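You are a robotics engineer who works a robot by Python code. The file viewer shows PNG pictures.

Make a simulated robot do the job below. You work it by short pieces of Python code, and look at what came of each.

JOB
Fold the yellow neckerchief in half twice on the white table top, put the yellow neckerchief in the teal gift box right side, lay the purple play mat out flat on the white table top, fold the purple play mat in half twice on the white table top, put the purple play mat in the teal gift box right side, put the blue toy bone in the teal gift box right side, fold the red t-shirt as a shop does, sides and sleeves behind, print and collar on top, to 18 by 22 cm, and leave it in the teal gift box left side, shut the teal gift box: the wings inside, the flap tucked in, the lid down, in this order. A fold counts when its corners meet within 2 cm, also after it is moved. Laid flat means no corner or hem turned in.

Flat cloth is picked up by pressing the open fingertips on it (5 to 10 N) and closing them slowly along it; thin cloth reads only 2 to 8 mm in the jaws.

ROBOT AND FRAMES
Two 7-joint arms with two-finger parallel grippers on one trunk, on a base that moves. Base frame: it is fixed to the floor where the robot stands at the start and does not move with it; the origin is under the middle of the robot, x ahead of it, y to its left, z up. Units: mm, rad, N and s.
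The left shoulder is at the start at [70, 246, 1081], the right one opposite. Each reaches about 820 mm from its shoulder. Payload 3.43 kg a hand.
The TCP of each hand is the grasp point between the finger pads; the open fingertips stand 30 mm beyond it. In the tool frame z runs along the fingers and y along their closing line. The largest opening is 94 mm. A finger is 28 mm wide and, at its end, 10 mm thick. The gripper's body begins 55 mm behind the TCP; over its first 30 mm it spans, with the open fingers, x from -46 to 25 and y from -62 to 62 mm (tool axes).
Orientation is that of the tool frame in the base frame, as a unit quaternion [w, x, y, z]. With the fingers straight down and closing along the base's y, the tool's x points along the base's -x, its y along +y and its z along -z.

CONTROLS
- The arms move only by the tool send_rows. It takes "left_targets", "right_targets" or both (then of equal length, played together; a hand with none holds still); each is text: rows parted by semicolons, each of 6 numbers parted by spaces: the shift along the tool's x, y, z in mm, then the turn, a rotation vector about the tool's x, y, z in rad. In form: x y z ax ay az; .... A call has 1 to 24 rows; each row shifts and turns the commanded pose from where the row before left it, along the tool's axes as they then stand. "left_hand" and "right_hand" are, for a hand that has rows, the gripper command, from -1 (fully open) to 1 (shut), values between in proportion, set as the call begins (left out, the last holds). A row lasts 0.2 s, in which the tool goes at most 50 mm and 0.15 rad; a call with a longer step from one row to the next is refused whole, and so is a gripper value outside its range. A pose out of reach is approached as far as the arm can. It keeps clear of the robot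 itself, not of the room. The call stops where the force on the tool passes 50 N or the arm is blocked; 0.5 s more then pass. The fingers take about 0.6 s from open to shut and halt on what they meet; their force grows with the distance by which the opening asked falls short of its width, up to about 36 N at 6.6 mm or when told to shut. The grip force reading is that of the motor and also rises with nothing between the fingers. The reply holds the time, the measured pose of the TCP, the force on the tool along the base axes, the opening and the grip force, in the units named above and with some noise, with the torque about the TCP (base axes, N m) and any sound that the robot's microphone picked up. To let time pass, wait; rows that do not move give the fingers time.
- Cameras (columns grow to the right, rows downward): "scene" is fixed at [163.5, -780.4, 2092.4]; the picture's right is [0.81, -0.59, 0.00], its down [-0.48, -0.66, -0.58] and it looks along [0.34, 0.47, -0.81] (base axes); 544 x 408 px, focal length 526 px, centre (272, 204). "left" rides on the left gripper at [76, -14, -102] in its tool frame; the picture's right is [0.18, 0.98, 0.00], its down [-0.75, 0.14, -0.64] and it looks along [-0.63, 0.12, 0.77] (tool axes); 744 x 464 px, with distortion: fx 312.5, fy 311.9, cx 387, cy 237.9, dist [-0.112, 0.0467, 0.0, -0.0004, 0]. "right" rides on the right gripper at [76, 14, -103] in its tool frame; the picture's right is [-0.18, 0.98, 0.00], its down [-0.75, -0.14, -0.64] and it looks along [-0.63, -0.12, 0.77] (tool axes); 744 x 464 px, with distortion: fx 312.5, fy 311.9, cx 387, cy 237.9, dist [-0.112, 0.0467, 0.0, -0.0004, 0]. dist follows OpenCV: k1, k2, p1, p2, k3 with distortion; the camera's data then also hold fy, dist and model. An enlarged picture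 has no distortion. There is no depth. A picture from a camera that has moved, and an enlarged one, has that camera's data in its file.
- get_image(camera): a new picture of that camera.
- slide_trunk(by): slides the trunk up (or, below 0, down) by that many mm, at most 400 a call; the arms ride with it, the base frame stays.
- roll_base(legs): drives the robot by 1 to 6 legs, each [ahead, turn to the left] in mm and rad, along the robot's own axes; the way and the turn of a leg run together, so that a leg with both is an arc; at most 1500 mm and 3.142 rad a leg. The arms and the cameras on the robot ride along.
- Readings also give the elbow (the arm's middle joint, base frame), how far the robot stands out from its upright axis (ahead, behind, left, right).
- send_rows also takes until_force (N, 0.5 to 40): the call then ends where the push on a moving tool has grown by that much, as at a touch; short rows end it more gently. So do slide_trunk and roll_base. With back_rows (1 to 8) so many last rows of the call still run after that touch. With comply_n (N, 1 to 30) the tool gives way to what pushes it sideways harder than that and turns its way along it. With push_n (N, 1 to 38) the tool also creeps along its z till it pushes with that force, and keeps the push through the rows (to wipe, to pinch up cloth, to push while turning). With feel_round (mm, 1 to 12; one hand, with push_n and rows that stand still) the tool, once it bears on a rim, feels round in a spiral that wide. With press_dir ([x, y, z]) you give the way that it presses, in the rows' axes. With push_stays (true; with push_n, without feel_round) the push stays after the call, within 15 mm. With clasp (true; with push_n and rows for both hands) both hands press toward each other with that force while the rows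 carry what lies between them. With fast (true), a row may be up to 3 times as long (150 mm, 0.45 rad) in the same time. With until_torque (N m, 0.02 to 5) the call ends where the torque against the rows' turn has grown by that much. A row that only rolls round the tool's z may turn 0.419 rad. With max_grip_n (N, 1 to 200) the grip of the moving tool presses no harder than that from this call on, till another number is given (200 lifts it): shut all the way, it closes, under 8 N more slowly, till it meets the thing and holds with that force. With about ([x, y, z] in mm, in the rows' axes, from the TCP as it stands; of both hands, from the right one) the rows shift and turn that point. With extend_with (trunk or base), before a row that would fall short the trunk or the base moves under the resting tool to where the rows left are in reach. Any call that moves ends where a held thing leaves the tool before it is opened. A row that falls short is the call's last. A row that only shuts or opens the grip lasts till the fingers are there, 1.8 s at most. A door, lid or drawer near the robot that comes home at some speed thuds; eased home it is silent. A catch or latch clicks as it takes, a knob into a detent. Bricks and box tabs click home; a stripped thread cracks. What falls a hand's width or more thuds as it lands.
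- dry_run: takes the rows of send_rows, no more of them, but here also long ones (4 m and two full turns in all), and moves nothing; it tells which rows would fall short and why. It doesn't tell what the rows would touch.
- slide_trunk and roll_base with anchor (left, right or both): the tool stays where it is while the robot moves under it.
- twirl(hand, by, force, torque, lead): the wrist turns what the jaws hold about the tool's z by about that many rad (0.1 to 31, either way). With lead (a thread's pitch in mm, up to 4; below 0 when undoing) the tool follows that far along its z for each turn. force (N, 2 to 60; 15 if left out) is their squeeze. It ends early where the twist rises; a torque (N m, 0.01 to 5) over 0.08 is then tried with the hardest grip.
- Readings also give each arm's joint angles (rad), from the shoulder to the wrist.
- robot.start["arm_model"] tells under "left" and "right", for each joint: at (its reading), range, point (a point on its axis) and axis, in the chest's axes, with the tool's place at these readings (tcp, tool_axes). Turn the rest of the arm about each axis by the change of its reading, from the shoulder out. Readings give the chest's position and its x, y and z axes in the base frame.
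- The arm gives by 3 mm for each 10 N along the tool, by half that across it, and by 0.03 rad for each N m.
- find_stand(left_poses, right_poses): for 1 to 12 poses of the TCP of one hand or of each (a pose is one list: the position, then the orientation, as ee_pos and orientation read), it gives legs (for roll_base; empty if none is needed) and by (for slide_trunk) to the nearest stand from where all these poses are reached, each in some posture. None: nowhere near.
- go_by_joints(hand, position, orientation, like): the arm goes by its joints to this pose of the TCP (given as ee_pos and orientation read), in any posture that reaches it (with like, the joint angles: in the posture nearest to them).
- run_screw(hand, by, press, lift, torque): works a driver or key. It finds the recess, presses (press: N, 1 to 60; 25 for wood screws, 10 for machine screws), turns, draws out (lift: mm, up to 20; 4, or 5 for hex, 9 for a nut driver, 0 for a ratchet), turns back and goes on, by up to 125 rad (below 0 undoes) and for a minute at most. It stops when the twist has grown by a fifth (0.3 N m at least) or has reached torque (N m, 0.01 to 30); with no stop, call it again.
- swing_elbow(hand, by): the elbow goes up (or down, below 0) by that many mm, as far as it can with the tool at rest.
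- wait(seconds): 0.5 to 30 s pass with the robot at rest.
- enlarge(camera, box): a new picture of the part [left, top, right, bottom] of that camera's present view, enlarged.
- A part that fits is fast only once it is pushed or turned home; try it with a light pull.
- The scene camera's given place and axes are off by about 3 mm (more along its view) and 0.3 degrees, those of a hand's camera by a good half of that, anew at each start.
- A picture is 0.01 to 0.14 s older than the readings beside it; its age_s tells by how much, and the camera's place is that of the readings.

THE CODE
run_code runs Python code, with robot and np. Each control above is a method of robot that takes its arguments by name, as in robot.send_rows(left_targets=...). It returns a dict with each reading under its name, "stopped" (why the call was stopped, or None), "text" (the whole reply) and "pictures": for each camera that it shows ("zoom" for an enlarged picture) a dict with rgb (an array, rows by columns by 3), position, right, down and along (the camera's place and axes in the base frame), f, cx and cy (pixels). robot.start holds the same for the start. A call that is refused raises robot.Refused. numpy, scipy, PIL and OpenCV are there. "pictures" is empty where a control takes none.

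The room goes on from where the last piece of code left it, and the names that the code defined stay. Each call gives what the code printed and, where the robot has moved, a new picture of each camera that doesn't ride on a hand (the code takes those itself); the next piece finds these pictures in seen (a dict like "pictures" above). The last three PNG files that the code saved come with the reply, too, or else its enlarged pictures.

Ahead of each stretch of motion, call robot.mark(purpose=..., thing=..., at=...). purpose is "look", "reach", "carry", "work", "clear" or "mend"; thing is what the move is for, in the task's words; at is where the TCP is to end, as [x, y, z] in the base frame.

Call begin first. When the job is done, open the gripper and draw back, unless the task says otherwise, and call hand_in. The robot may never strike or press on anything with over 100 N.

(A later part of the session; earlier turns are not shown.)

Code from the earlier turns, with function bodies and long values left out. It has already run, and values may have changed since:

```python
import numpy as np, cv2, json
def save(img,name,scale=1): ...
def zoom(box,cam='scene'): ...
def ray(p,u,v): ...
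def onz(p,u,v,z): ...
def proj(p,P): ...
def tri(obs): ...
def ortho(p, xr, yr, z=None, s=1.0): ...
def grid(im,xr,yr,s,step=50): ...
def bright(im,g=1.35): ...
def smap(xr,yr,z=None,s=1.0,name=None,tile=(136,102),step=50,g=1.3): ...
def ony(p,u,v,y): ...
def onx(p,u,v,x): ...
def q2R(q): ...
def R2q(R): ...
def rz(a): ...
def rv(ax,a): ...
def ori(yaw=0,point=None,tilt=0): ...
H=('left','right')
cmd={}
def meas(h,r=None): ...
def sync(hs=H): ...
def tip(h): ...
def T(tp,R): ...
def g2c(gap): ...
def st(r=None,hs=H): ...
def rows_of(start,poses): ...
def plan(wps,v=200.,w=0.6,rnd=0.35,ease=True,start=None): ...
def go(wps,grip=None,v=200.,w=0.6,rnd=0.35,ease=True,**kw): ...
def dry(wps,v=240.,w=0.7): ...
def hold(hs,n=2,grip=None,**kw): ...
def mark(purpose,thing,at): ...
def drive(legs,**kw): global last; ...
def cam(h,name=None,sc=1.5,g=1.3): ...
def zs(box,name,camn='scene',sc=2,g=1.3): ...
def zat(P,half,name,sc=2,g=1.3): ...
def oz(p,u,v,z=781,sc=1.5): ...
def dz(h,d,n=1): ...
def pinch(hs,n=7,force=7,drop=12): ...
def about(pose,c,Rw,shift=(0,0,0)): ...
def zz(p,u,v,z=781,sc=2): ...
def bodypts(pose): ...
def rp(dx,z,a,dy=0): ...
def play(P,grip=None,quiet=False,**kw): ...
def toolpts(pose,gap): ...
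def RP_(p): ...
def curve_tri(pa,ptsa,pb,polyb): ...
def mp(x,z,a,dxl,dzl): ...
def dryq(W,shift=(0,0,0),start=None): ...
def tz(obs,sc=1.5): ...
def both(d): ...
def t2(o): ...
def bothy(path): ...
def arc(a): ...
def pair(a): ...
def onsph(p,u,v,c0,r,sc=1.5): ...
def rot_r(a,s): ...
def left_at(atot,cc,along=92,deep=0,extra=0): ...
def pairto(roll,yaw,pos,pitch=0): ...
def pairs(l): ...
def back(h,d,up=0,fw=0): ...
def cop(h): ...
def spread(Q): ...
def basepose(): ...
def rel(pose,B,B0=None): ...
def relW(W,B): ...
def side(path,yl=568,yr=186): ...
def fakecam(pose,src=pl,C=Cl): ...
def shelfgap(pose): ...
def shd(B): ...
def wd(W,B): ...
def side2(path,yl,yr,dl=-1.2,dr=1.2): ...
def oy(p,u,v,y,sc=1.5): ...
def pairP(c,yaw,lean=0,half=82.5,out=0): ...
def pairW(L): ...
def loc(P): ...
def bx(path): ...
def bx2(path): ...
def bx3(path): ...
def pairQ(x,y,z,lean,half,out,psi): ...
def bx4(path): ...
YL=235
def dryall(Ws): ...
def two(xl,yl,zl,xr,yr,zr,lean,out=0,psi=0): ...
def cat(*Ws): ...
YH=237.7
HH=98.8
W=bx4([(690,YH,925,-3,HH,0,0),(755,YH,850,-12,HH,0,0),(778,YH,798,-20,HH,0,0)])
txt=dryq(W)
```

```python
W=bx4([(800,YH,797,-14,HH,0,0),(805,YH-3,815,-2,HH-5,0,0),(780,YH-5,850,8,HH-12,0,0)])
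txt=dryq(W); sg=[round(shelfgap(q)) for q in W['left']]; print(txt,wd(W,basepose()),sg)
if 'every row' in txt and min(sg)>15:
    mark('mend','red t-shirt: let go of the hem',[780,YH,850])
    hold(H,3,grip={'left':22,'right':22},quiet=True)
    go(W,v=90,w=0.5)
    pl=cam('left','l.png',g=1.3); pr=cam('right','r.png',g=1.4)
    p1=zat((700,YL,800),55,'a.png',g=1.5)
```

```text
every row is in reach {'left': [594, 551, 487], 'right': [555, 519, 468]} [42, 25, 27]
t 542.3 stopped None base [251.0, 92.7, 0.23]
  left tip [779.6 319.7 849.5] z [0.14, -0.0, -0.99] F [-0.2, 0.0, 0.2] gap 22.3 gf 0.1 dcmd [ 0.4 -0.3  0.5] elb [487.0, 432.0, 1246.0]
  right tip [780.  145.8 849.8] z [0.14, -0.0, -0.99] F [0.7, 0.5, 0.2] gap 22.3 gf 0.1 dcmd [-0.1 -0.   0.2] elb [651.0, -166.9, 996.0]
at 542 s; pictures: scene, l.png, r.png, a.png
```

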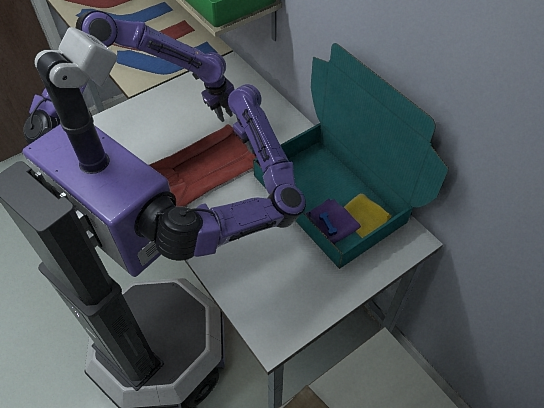

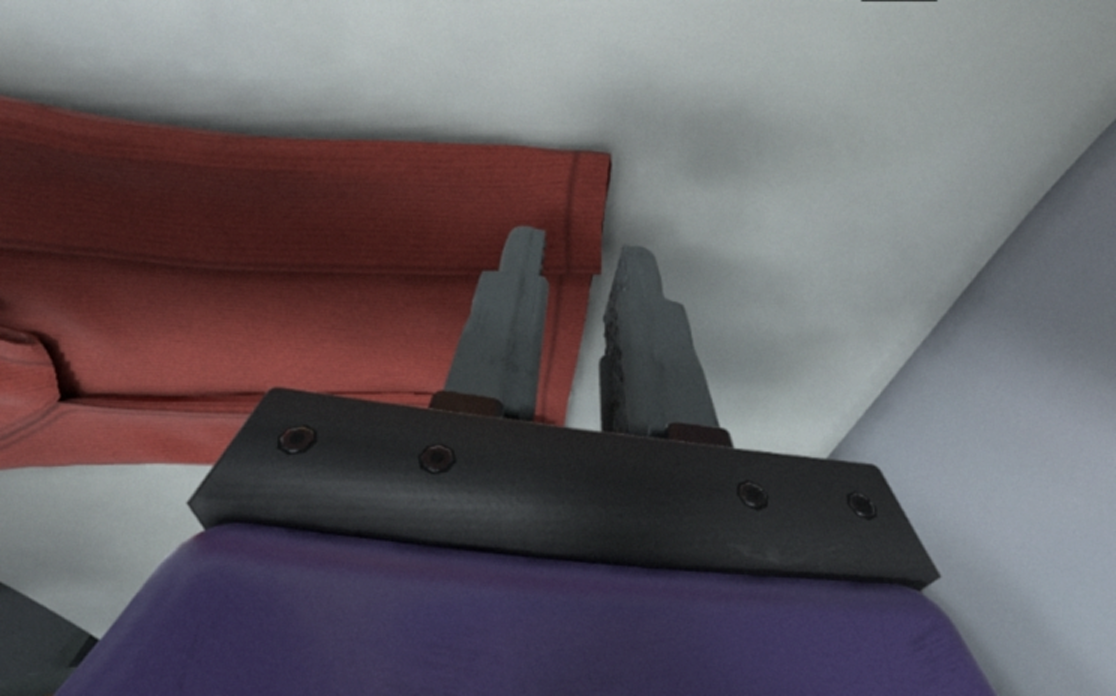

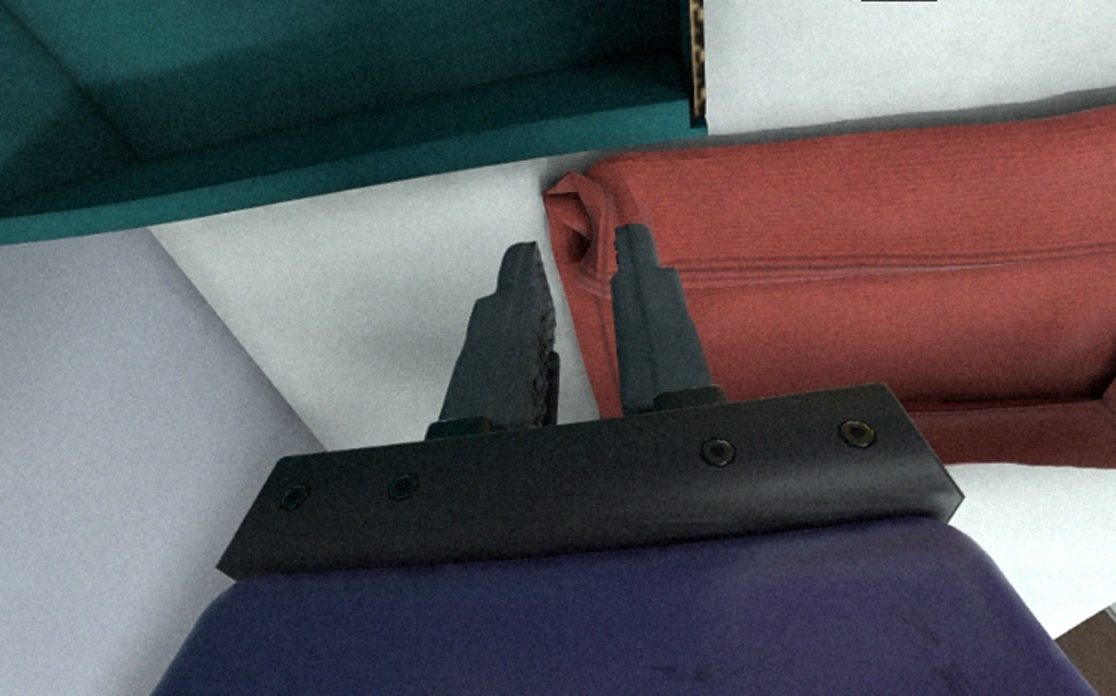

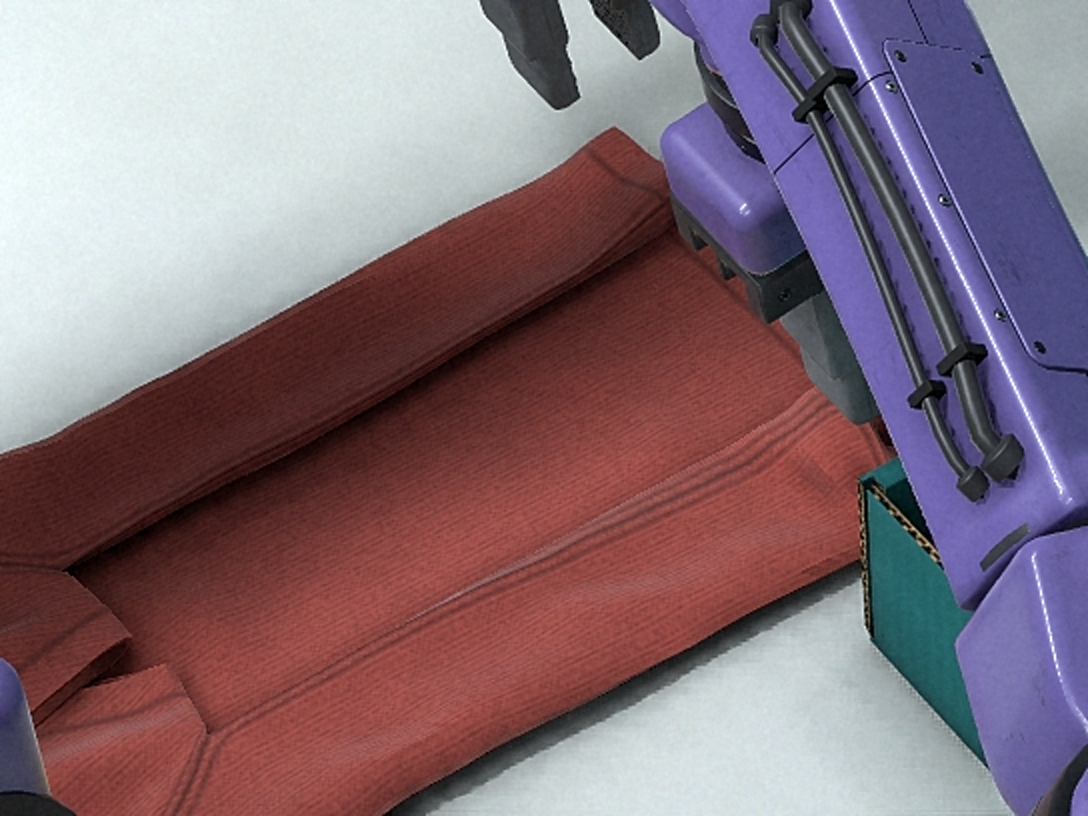

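```python
zr=zs([330,90,490,210],'z.png',camn='right',g=1.7)
zl=zs([0,160,240,340],'z2.png',camn='left',g=1.8)
print('L fold hem',t2([(pl,610,153,1.5),(p1,613,127,2)]))
for z in (783,788,793):
    print(z,'Lfold',oz(pl,610,153,z),oz(pl,300,138,z),oz(pl,20,103,z),'Lseam',oz(pl,601,273,z),oz(pl,450,274,z),oz(pl,200,265,z))
    print('   Rfold',oz(pr,620,155,z),oz(pr,900,128,z),oz(pr,1100,110,z),'Rseam',oz(pr,720,286,z),oz(pr,900,271,z),oz(pr,1080,259,z))
    print('   Rseam from L',oz(pl,400,392,z),oz(pl,150,396,z),'Lseam from R',oz(pr,960,402,z),oz(pr,1080,398,z))
print('hem edge',oz(pl,588,300,782),oz(pr,580,350,782),oz(pr,544,195,785))
print('armpit R',t2([(pl,60,401,1.5),(p1,207,730,2)]),'sleeve corner R',t2([(pl,48,358,1.5),(p1,163,664,2)]))
```

```text
L fold hem (array([794.7, 343.4, 788.6]), [0.7, 0.7])
783 Lfold [796.8 341.6 783. ] [676.2 331.9 783. ] [591.2 329.4 783. ] Lseam [805.4 284.3 783. ] [733.7 276.4 783. ] [623.9 271.3 783. ]
   Rfold [769.6 128.9 783. ] [662.3 131.6 783. ] [599.3 135.7 783. ] Rseam [730.1 196.7 783. ] [648.5 195.6 783. ] [576.8 196.6 783. ]
   Rseam from L [706.5 196.  783. ] [572.7 184.8 783. ] Lseam from R [595.5 285.4 783. ] [537.9 285.2 783. ]
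788 Lfold [795.5 343.  788. ] [678.  333.5 788. ] [595.2 331.2 788. ] Lseam [803.9 287.1 788. ] [734.  279.5 788. ] [627.  274.5 788. ]
   Rfold [769.1 127.4 788. ] [664.5 130.  788. ] [603.1 134.1 788. ] Rseam [730.6 193.5 788. ] [651.  192.4 788. ] [581.2 193.4 788. ]
   Rseam from L [707.5 201.1 788. ] [577.2 190.2 788. ] Lseam from R [599.4 280.  788. ] [543.3 279.8 788. ]
793 Lfold [794.2 344.4 793. ] [679.8 335.2 793. ] [599.2 332.9 793. ] Lseam [802.4 290.  793. ] [734.4 282.6 793. ] [630.2 277.7 793. ]
   Rfold [768.6 125.9 793. ] [666.6 128.4 793. ] [606.8 132.4 793. ] Rseam [731.  190.3 793. ] [653.6 189.2 793. ] [585.5 190.2 793. ]
   Rseam from L [708.5 206.3 793. ] [581.6 195.6 793. ] Lseam from R [603.3 274.5 793. ] [548.6 274.3 793. ]
hem edge [802.5 267.3 782. ] [806.3 232.4 782. ] [804.8 140.8 785. ]
armpit R (array([541.9, 191.6, 794.1]), [0.8, 0.8]) sleeve corner R (array([546.7, 221.3, 793. ]), [4.0, 4.0])
at 542 s; pictures: z.png, z2.png
```

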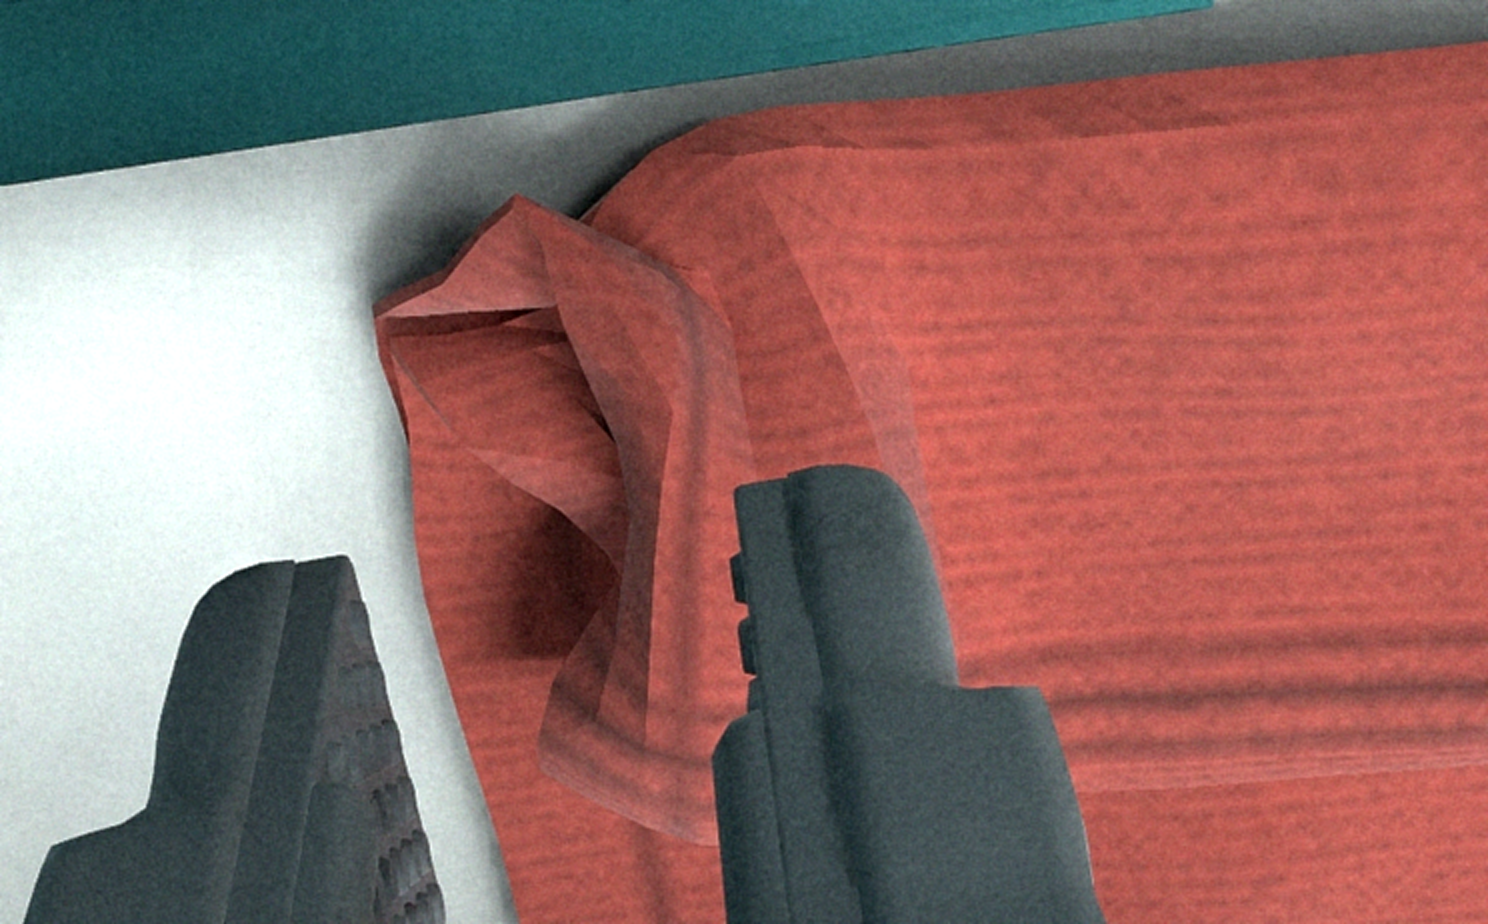

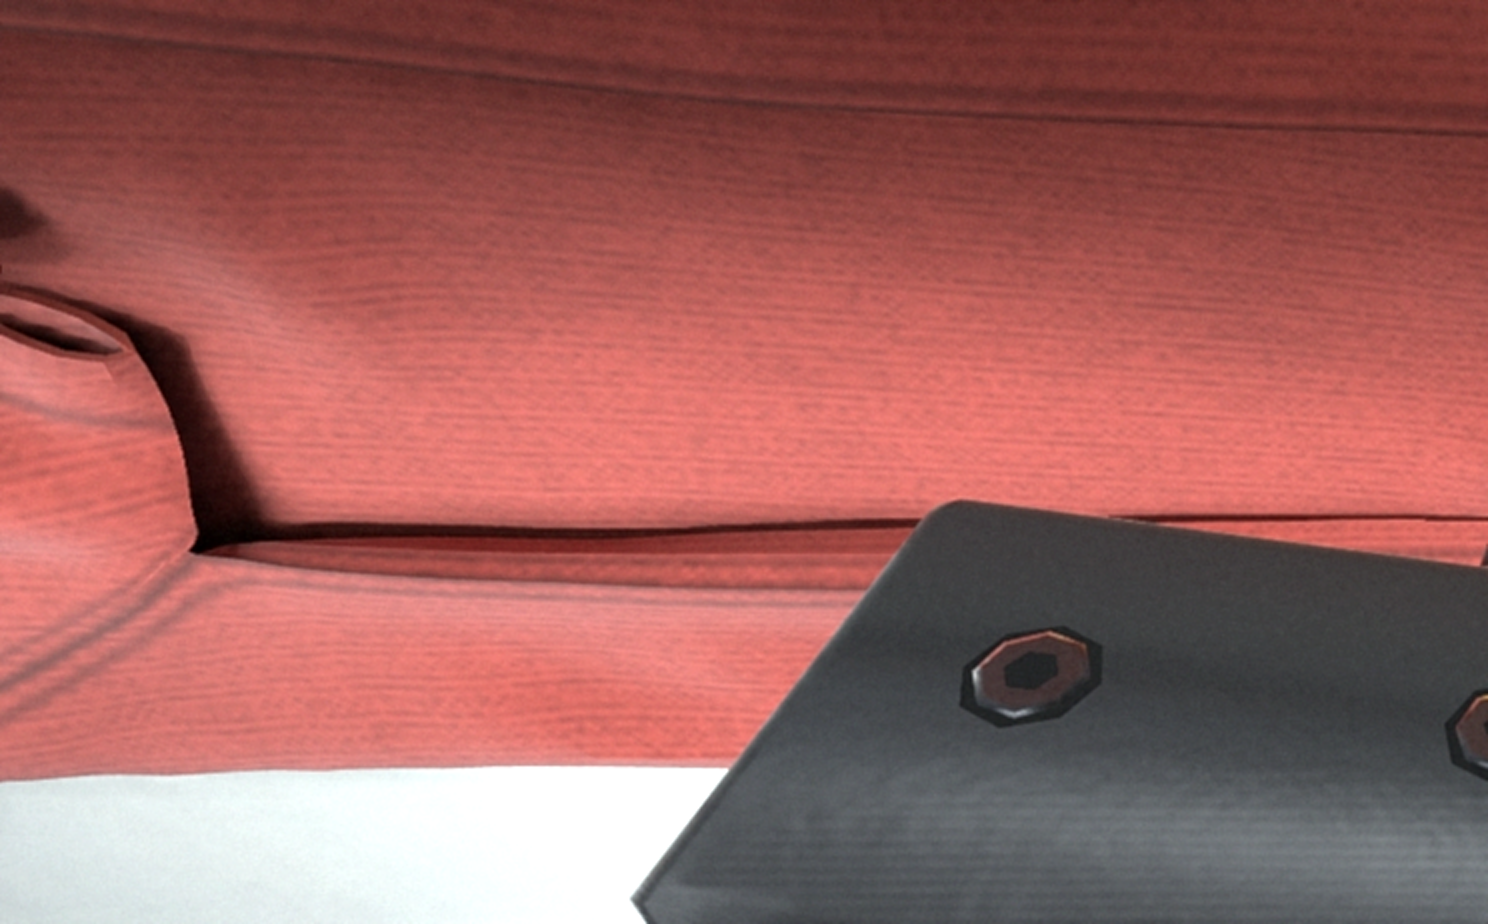

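```python
W={'right':[T((620,165,850),ori(90)),T((440,180,838),ori(90))],'left':[T((778,275,850),ori(-50,(1,0),4)),T((768,192,825),ori(0))]}
txt=dryq(W); sg=[round(shelfgap(q)) for q in W['left']]; print(txt,wd(W,basepose()),sg)
if 'every row' in txt and min(sg)>15:
    mark('mend','red t-shirt: tighten the right side fold',[440,180,838])
    go(W,grip={'left':34,'right':34},v=170,w=0.65)
    pl=cam('left','l.png',g=1.4); pr=cam('right','r.png',g=1.4)
    p1=zat((620,YL,800),80,'a.png',g=1.5)
```

```text
every row is in reach {'right': [387, 322], 'left': [504, 528]} [58, 140]
t 545.8 stopped None base [251.0, 92.7, 0.23]
  right tip [439.7 179.8 837.4] z [0.0, -0.0, -1.0] F [0.9, 0.2, 0.4] gap 34.3 gf 0.0 dcmd [0.4 0.2 0.6] elb [652.0, -76.0, 1017.0]
  left tip [767.6 191.8 825.2] z [0.0, 0.0, -1.0] F [0.0, 0.7, 1.2] gap 34.3 gf 0.1 dcmd [ 0.4  0.2 -0.2] elb [513.0, 312.0, 1228.0]
at 546 s; pictures: scene, l.png, r.png, a.png
```

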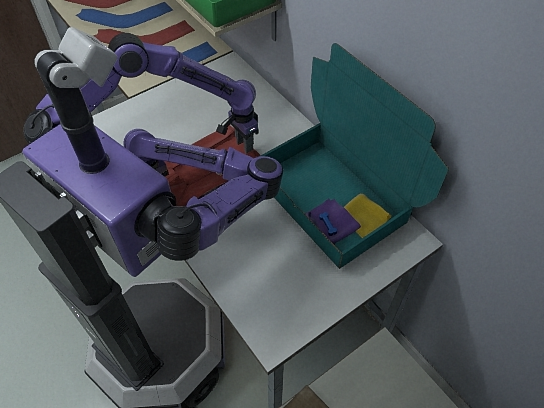

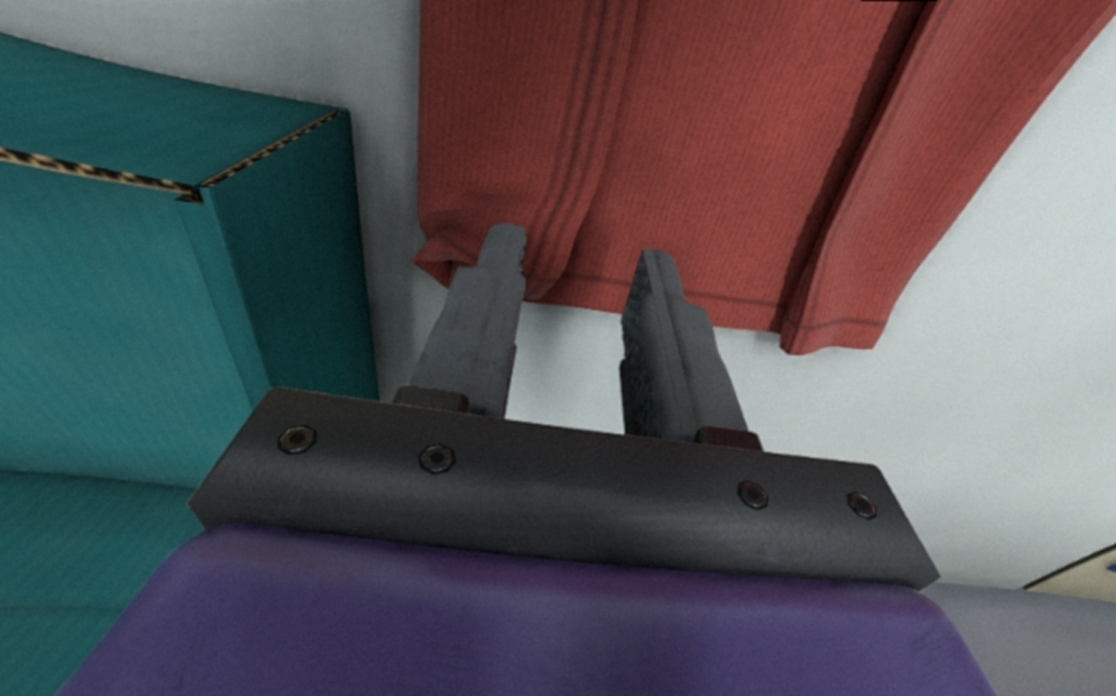

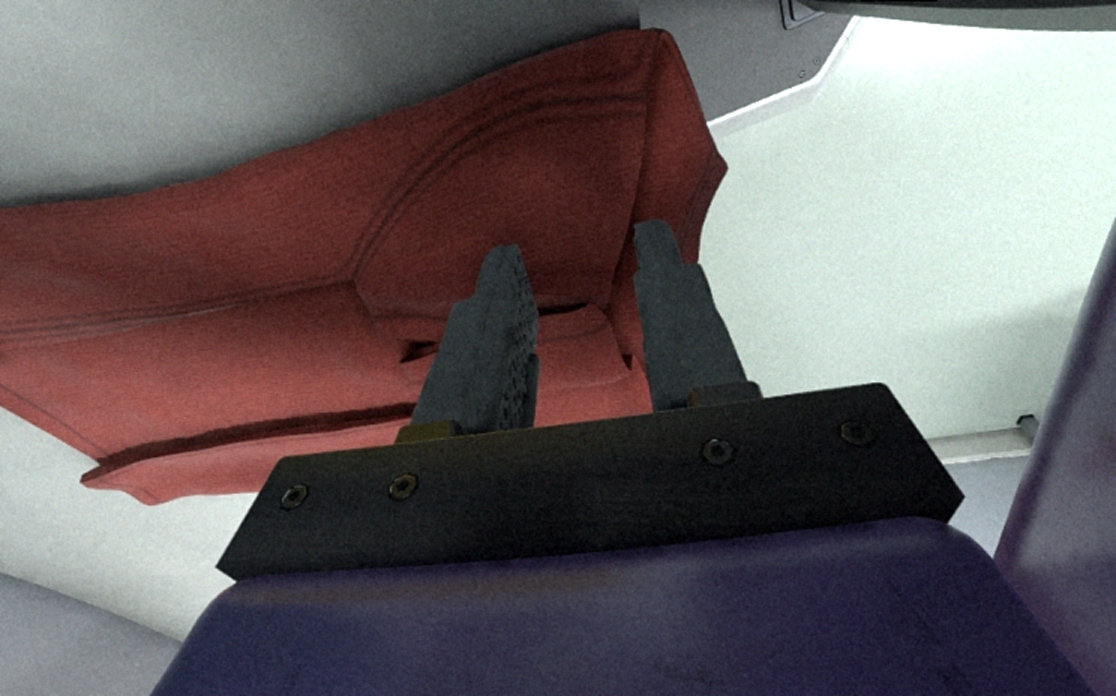

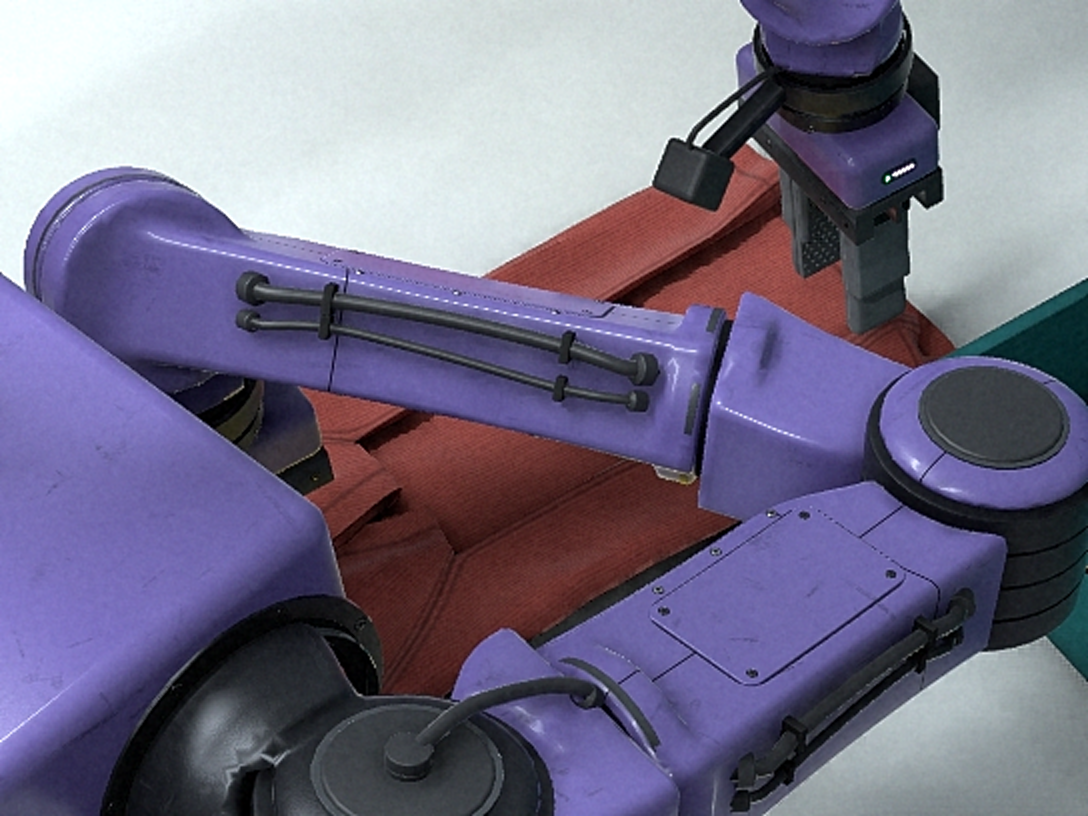

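```python
im,m=ortho(pr,(350,620),(100,340),788,3.5); save(grid(bright(im,2.0),(350,620),(100,340),3.5,25),'ro.png')
im,m=ortho(pl,(680,830),(110,360),788,3.5); save(grid(bright(im,1.6),(680,830),(110,360),3.5,25),'lo.png')
zs([300,10,500,270],'z.png',camn='right',g=2.3)
for z in (785,790,795): print(z,'sleeve top edge',oz(pr,657,40,z),oz(pr,637,180,z),oz(pr,610,300,z),'bead',oz(pl,603,175,z),oz(pl,565,270,z),oz(pl,545,295,z))
```

```text
785 sleeve top edge [403.  122.7 785. ] [415.6 170.1 785. ] [434.7 224.5 785. ] bead [745.8 195.8 785. ] [787.6 188.7 785. ] [801.3 182.2 785. ]
790 sleeve top edge [403.6 122.2 790. ] [415.9 168.3 790. ] [434.5 221.2 790. ] bead [744.3 195.2 790. ] [784.8 188.4 790. ] [798.1 182.1 790. ]
795 sleeve top edge [404.2 121.7 795. ] [416.2 166.5 795. ] [434.2 218.  795. ] bead [742.7 194.7 795. ] [782. 188. 795.] [794.9 181.9 795. ]
at 546 s; pictures: ro.png, lo.png, z.png
```

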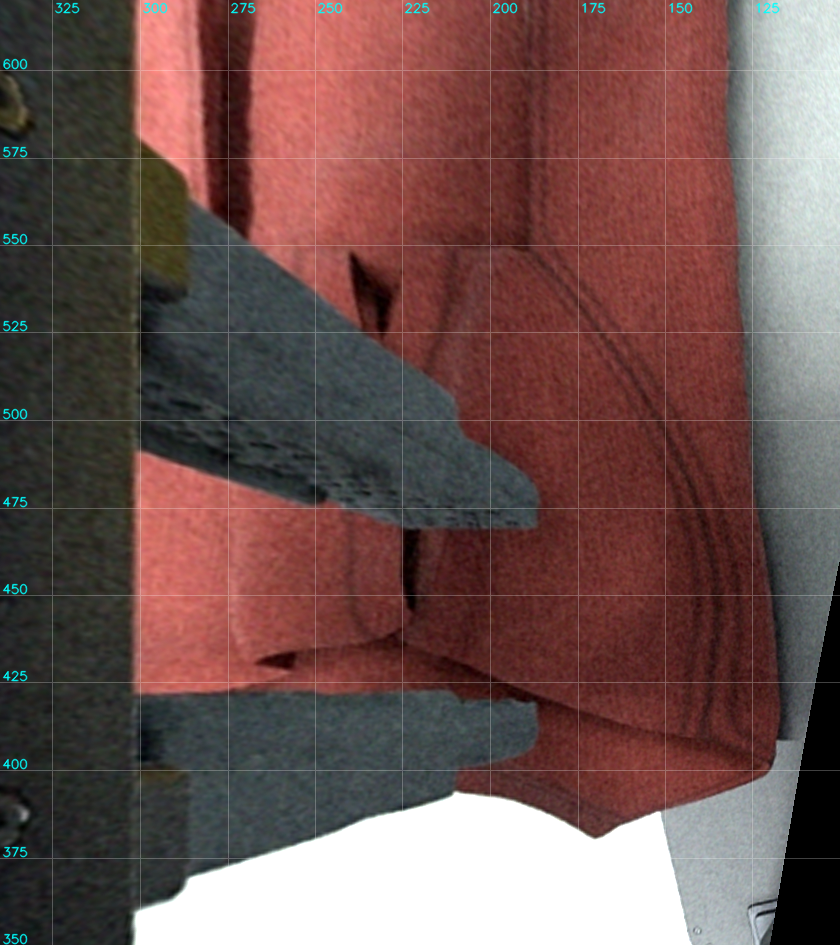

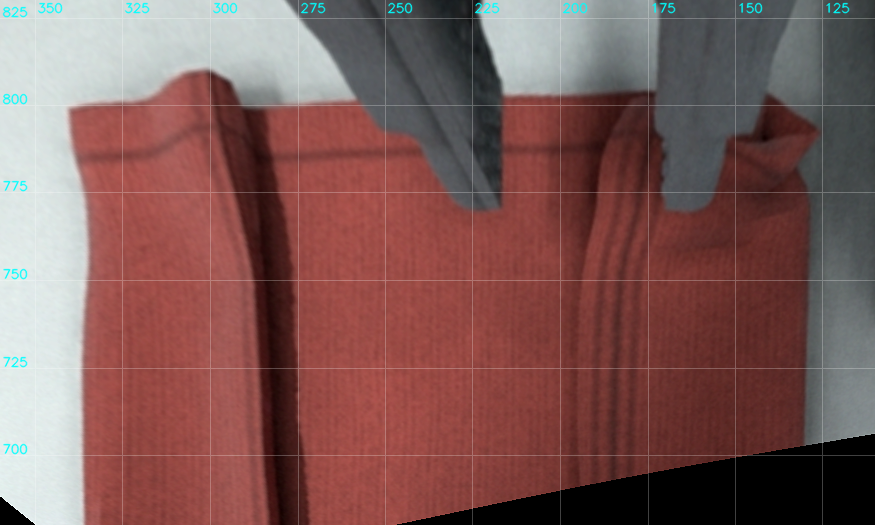

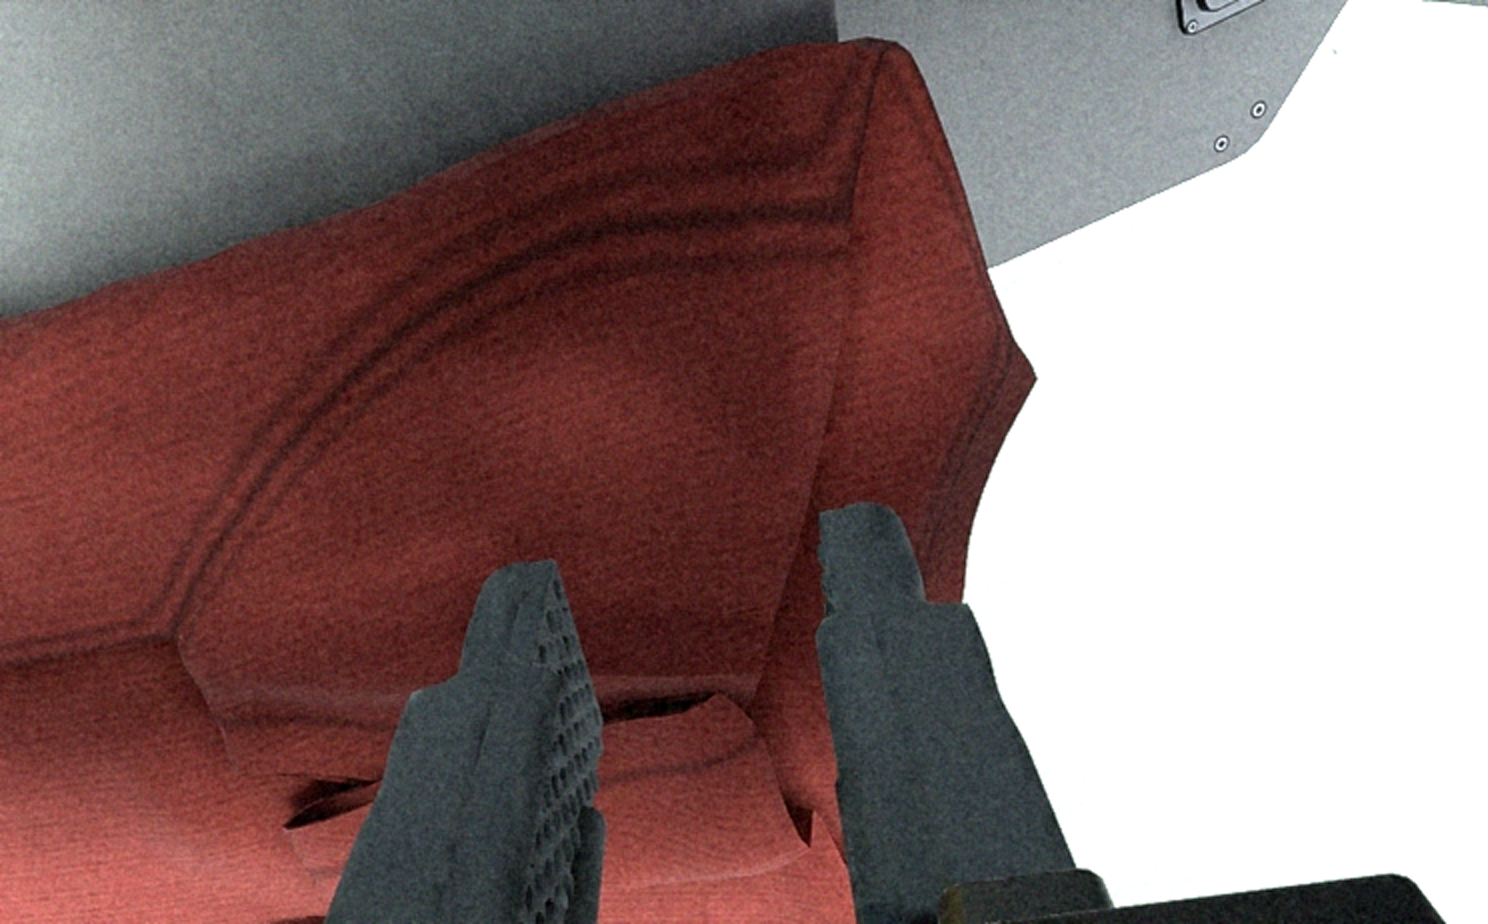

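```python
W={'right':[T((425,158,805),ori(90)),T((425,158,786),ori(90))],'left':[T((783,180,807),ori(0)),T((783,180,786.3),ori(0))]}
txt=dryq(W); print(txt)
if 'every row' in txt:
    go(W,grip={'left':36,'right':40},v=[110,50])
    pl=cam('left','l0.png',g=1.5); pr=cam('right','r0.png',g=1.8)
    P={'right':dz('right',[9,0,0],2)+dz('right',[9,0,0],1)*4,'left':[cmd['left']]*6}
    play(P,grip={h:0 for h in H},max_grip_n=30)
    zl=zs([290,90,490,240],'z.png',camn='left',g=1.7); zr=zs([290,90,490,240],'z2.png',camn='right',g=2.2)
```

```text
right hand would fall short: row 1 (row 1: the arm would meet the robot's body; short by 4.0 mm and 0.0 rad; the last pose is in reach with the trunk moved by 50.0 mm; with extend_with the robot looks for a place from which the rows are in reach)
at 546 s; pictures: scene
```

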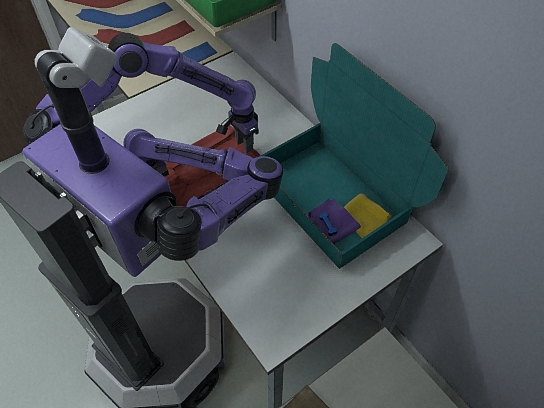

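```python
smap((360,840),(60,400),z=785,s=2.0,name='m.png')
pL=cam('left','l.png'); pR=cam('right','r.png')
print(basepose(), tip('left'), tip('right'))
```

```text
[251.   88.6  13.1] [767.6 191.8 825.2] [439.7 179.8 837.4]
at 546 s; pictures: m.png, l.png, r.png
```

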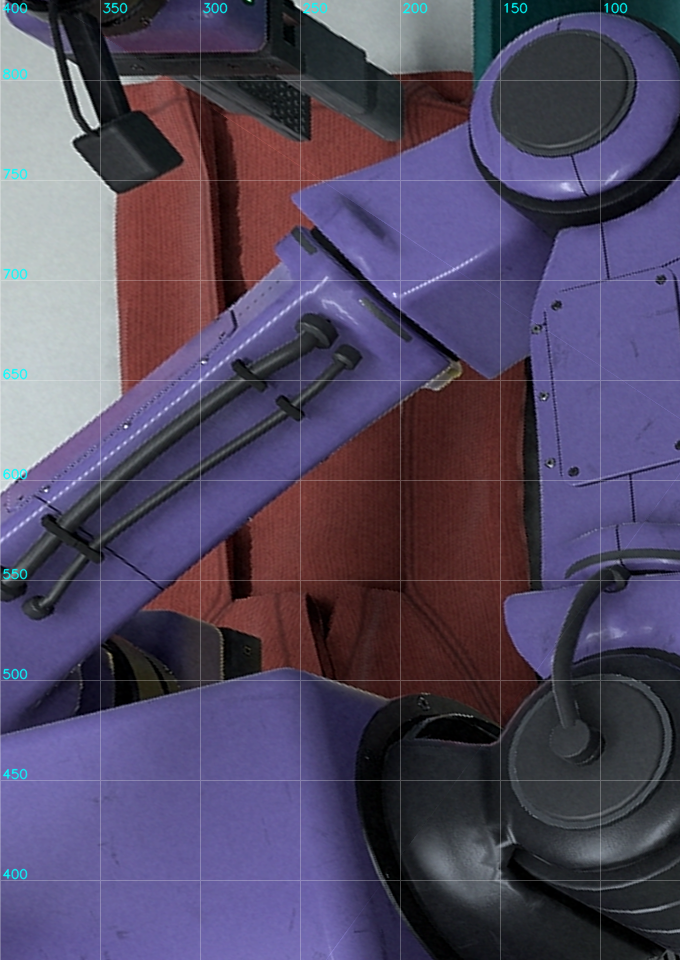

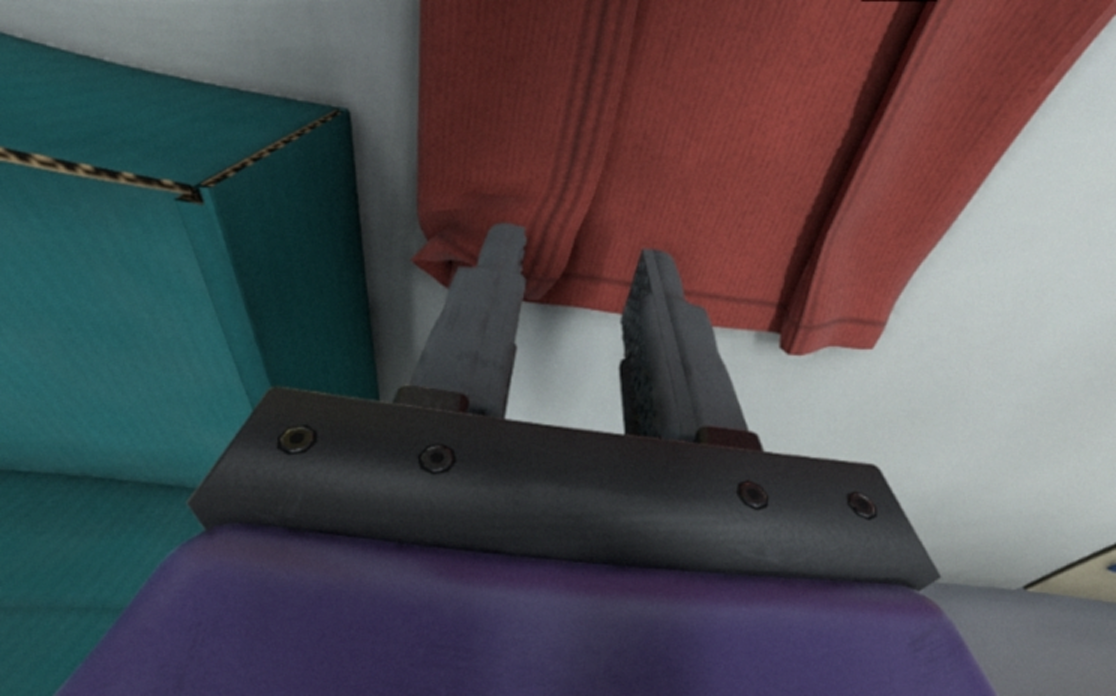

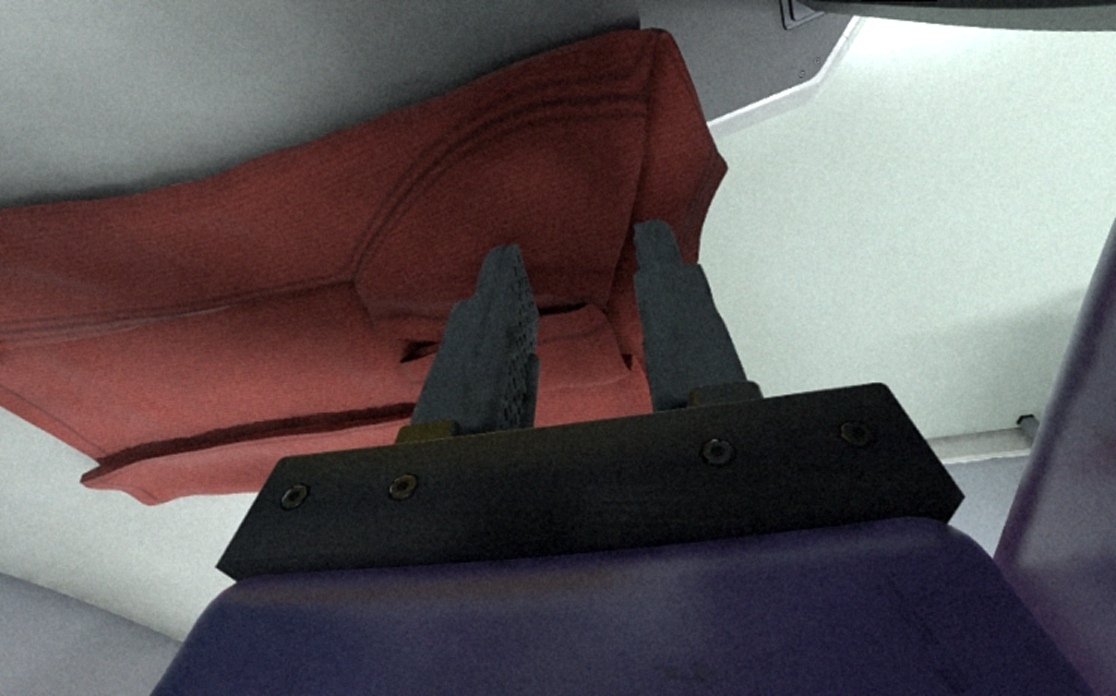

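```python
B=basepose(); h=np.radians(B[2])
Wn={'right':[T((425,158,805),ori(90)),T((425,158,786),ori(90)),T((434,158,786),ori(90)),T((434,201,798),ori(90))],
    'left':[T((783,180,805),ori(0)),T((783,180,786),ori(0)),T((783,180,786),ori(0)),T((793,200,798),ori(0))]}
for back in (0,25,40):
    B2=[B[0]-back*np.cos(h),B[1]-back*np.sin(h),B[2]]
    print(back,wd(Wn,B2))
    print(dryq(Wn,shift=(back*np.cos(h),back*np.sin(h),0)))
```

```text
0 {'right': [302, 306, 308, 346], 'left': [547, 550, 550, 552]}
right hand would fall short: row 1 (row 1: the arm would meet the robot's body; short by 4.0 mm and 0.0 rad; another posture of the arm reaches the last pose; with extend_with the robot looks for a place from which the rows are in reach)
25 {'right': [312, 316, 319, 357], 'left': [569, 571, 571, 574]}
every row is in reach
40 {'right': [319, 323, 326, 364], 'left': [582, 584, 584, 587]}
every row is in reach
at 546 s; pictures: scene
```

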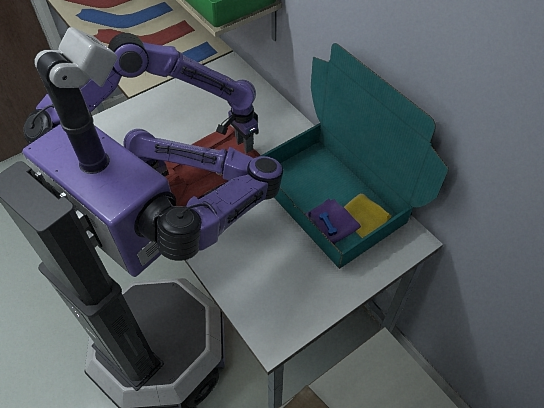

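```python
print(basepose(), tip('left'), tip('right'))
mark('mend','red t-shirt',(425,158,835))
drive([[-30,0]],anchor='both')
print(basepose(), tip('left'), tip('right'))
W={'right':[T((425,158,803),ori(90))],'left':[T((783,180,803),ori(0))]}
txt=dryq(W); print(txt)
if 'every row' in txt:
    go(W,grip={'right':40,'left':36},v=100)
    pL=cam('left','l.png'); pR=cam('right','r.png')
```

```text
[251.   88.6  13.1] [767.6 191.8 825.2] [439.7 179.8 837.4]
t 547.2 stopped None base [224.2, 85.9, 0.232]
  left tip [768.3 192.2 824.5] z [-0.0, 0.0, -1.0] F [-0.5, -0.2, 0.4] gap 34.3 gf 0.1 dcmd [0. 0. 0.] elb [496.0, 306.0, 1205.0]
  right tip [440.8 180.2 837.5] z [0.0, -0.0, -1.0] F [0.5, 0.3, 0.4] gap 34.3 gf 0.0 dcmd [0. 0. 0.] elb [625.1, -96.0, 1013.0]
[222.7  81.8  13.1] [768.3 192.2 824.5] [440.8 180.2 837.5]
every row is in reach
t 548.5 stopped None base [224.3, 85.9, 0.23]
  right tip [424.8 157.9 803.7] z [0.0, -0.0, -1.0] F [0.7, 0.6, 0.4] gap 40.3 gf 0.0 dcmd [ 0.3  0.1 -0.7] elb [620.0, -112.0, 988.0]
  left tip [782.3 180.1 803.3] z [-0.0, 0.0, -1.0] F [0.2, 0.0, 1.0] gap 34.3 gf 0.1 dcmd [ 0.6  0.  -0.3] elb [510.0, 311.0, 1170.0]
at 549 s; pictures: scene, l.png, r.png
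```

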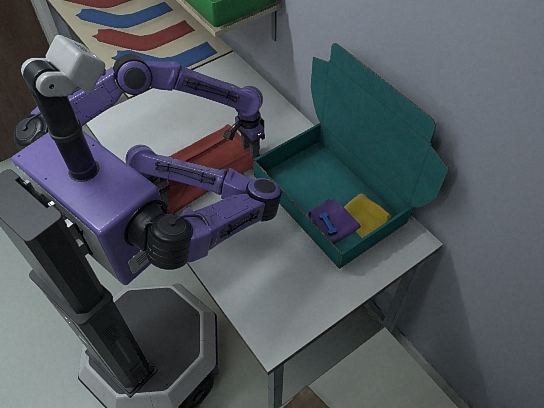

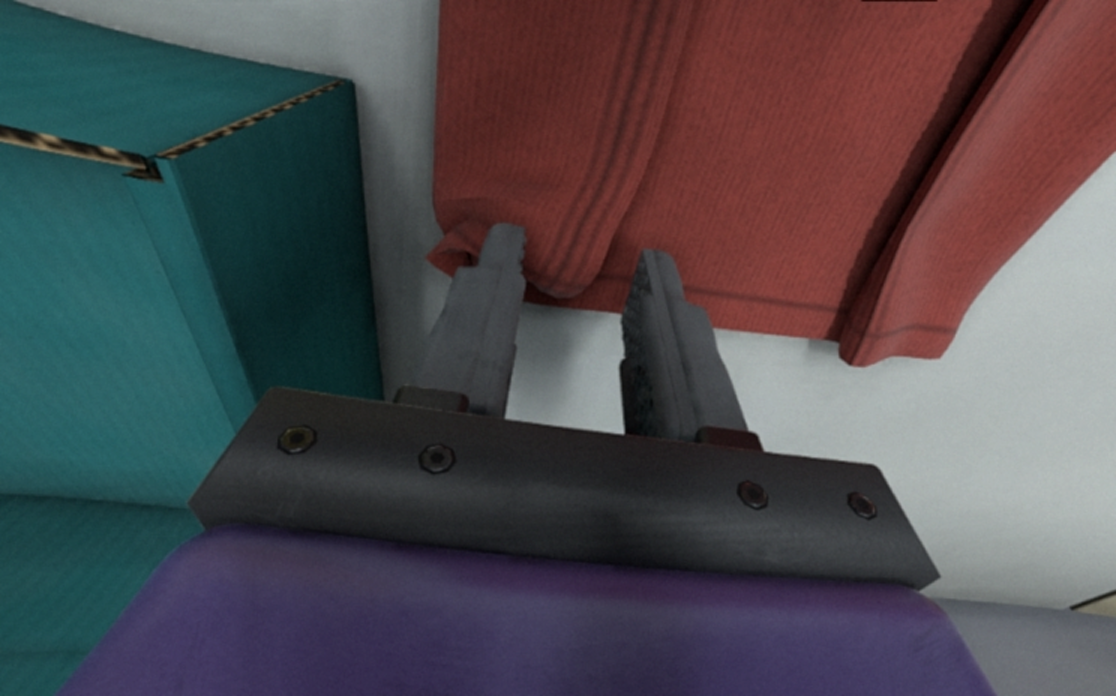

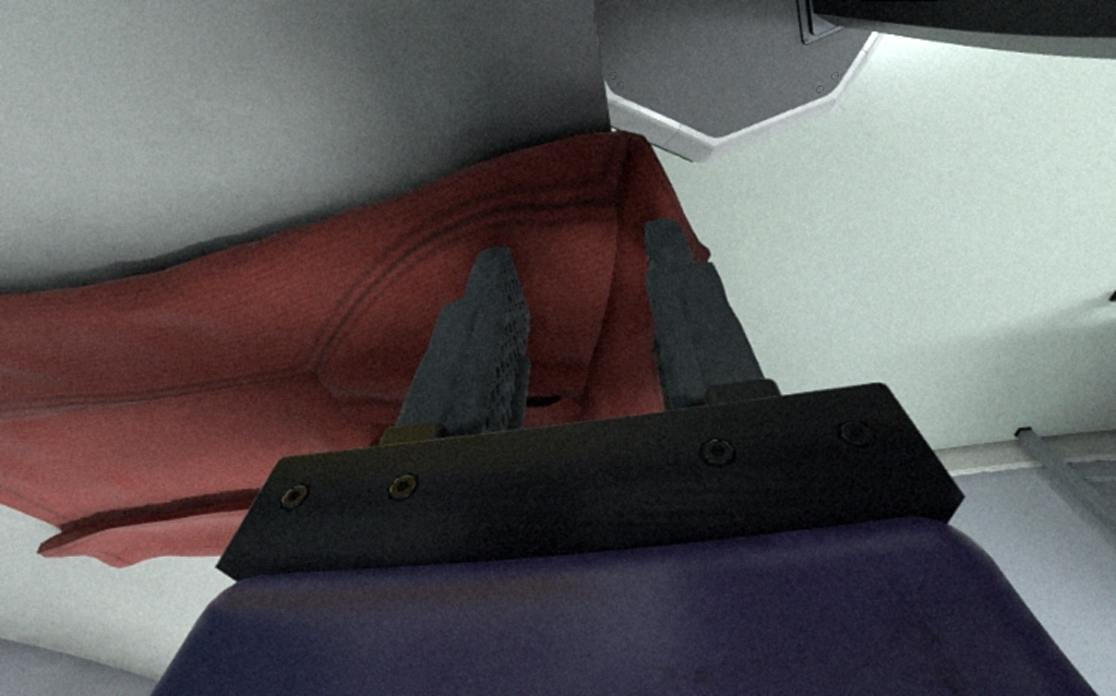

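```python
mark('mend','red t-shirt',(434,158,816))
go({'right':[T((425,158,785.5),ori(90))],'left':[T((783,180,785.5),ori(0))]},v=40)
P={'right':dz('right',[9,0,0],4)+[ (cmd['right'][0]+np.array([9,0,0]),cmd['right'][1])]*2,'left':[cmd['left']]*6}
play(P,grip={'left':0,'right':0},max_grip_n=30)
pL=cam('left','l.png'); pR=cam('right','r.png')
```

```text
t 549.9 stopped None base [224.2, 85.9, 0.23]
  right tip [424.7 157.9 786.3] z [0.0, -0.0, -1.0] F [0.4, 0.1, 1.1] gap 40.3 gf 0.1 dcmd [ 0.3  0.1 -0.8] elb [616.0, -116.0, 977.0]
  left tip [783.  180.2 787. ] z [0.0, 0.0, -1.0] F [-0.7, 0.4, 2.3] gap 34.3 gf 0.1 dcmd [ 0.  -0.2 -1.5] elb [513.0, 309.0, 1160.0]
t 551.5 stopped None base [224.3, 85.9, 0.23]
  right tip [433.2 157.6 785.9] z [0.0, -0.0, -1.0] F [0.9, 0.9, 2.2] gap 3.4 gf 36.1 dcmd [ 0.9  0.4 -0.4] elb [615.0, -122.0, 974.0]
  left tip [782.4 179.6 786.6] z [0.0, -0.0, -1.0] F [0.1, -0.5, 3.0] gap 2.4 gf 35.7 dcmd [ 0.7  0.3 -1.1] elb [513.0, 309.0, 1161.0]
at 552 s; pictures: scene, l.png, r.png
```

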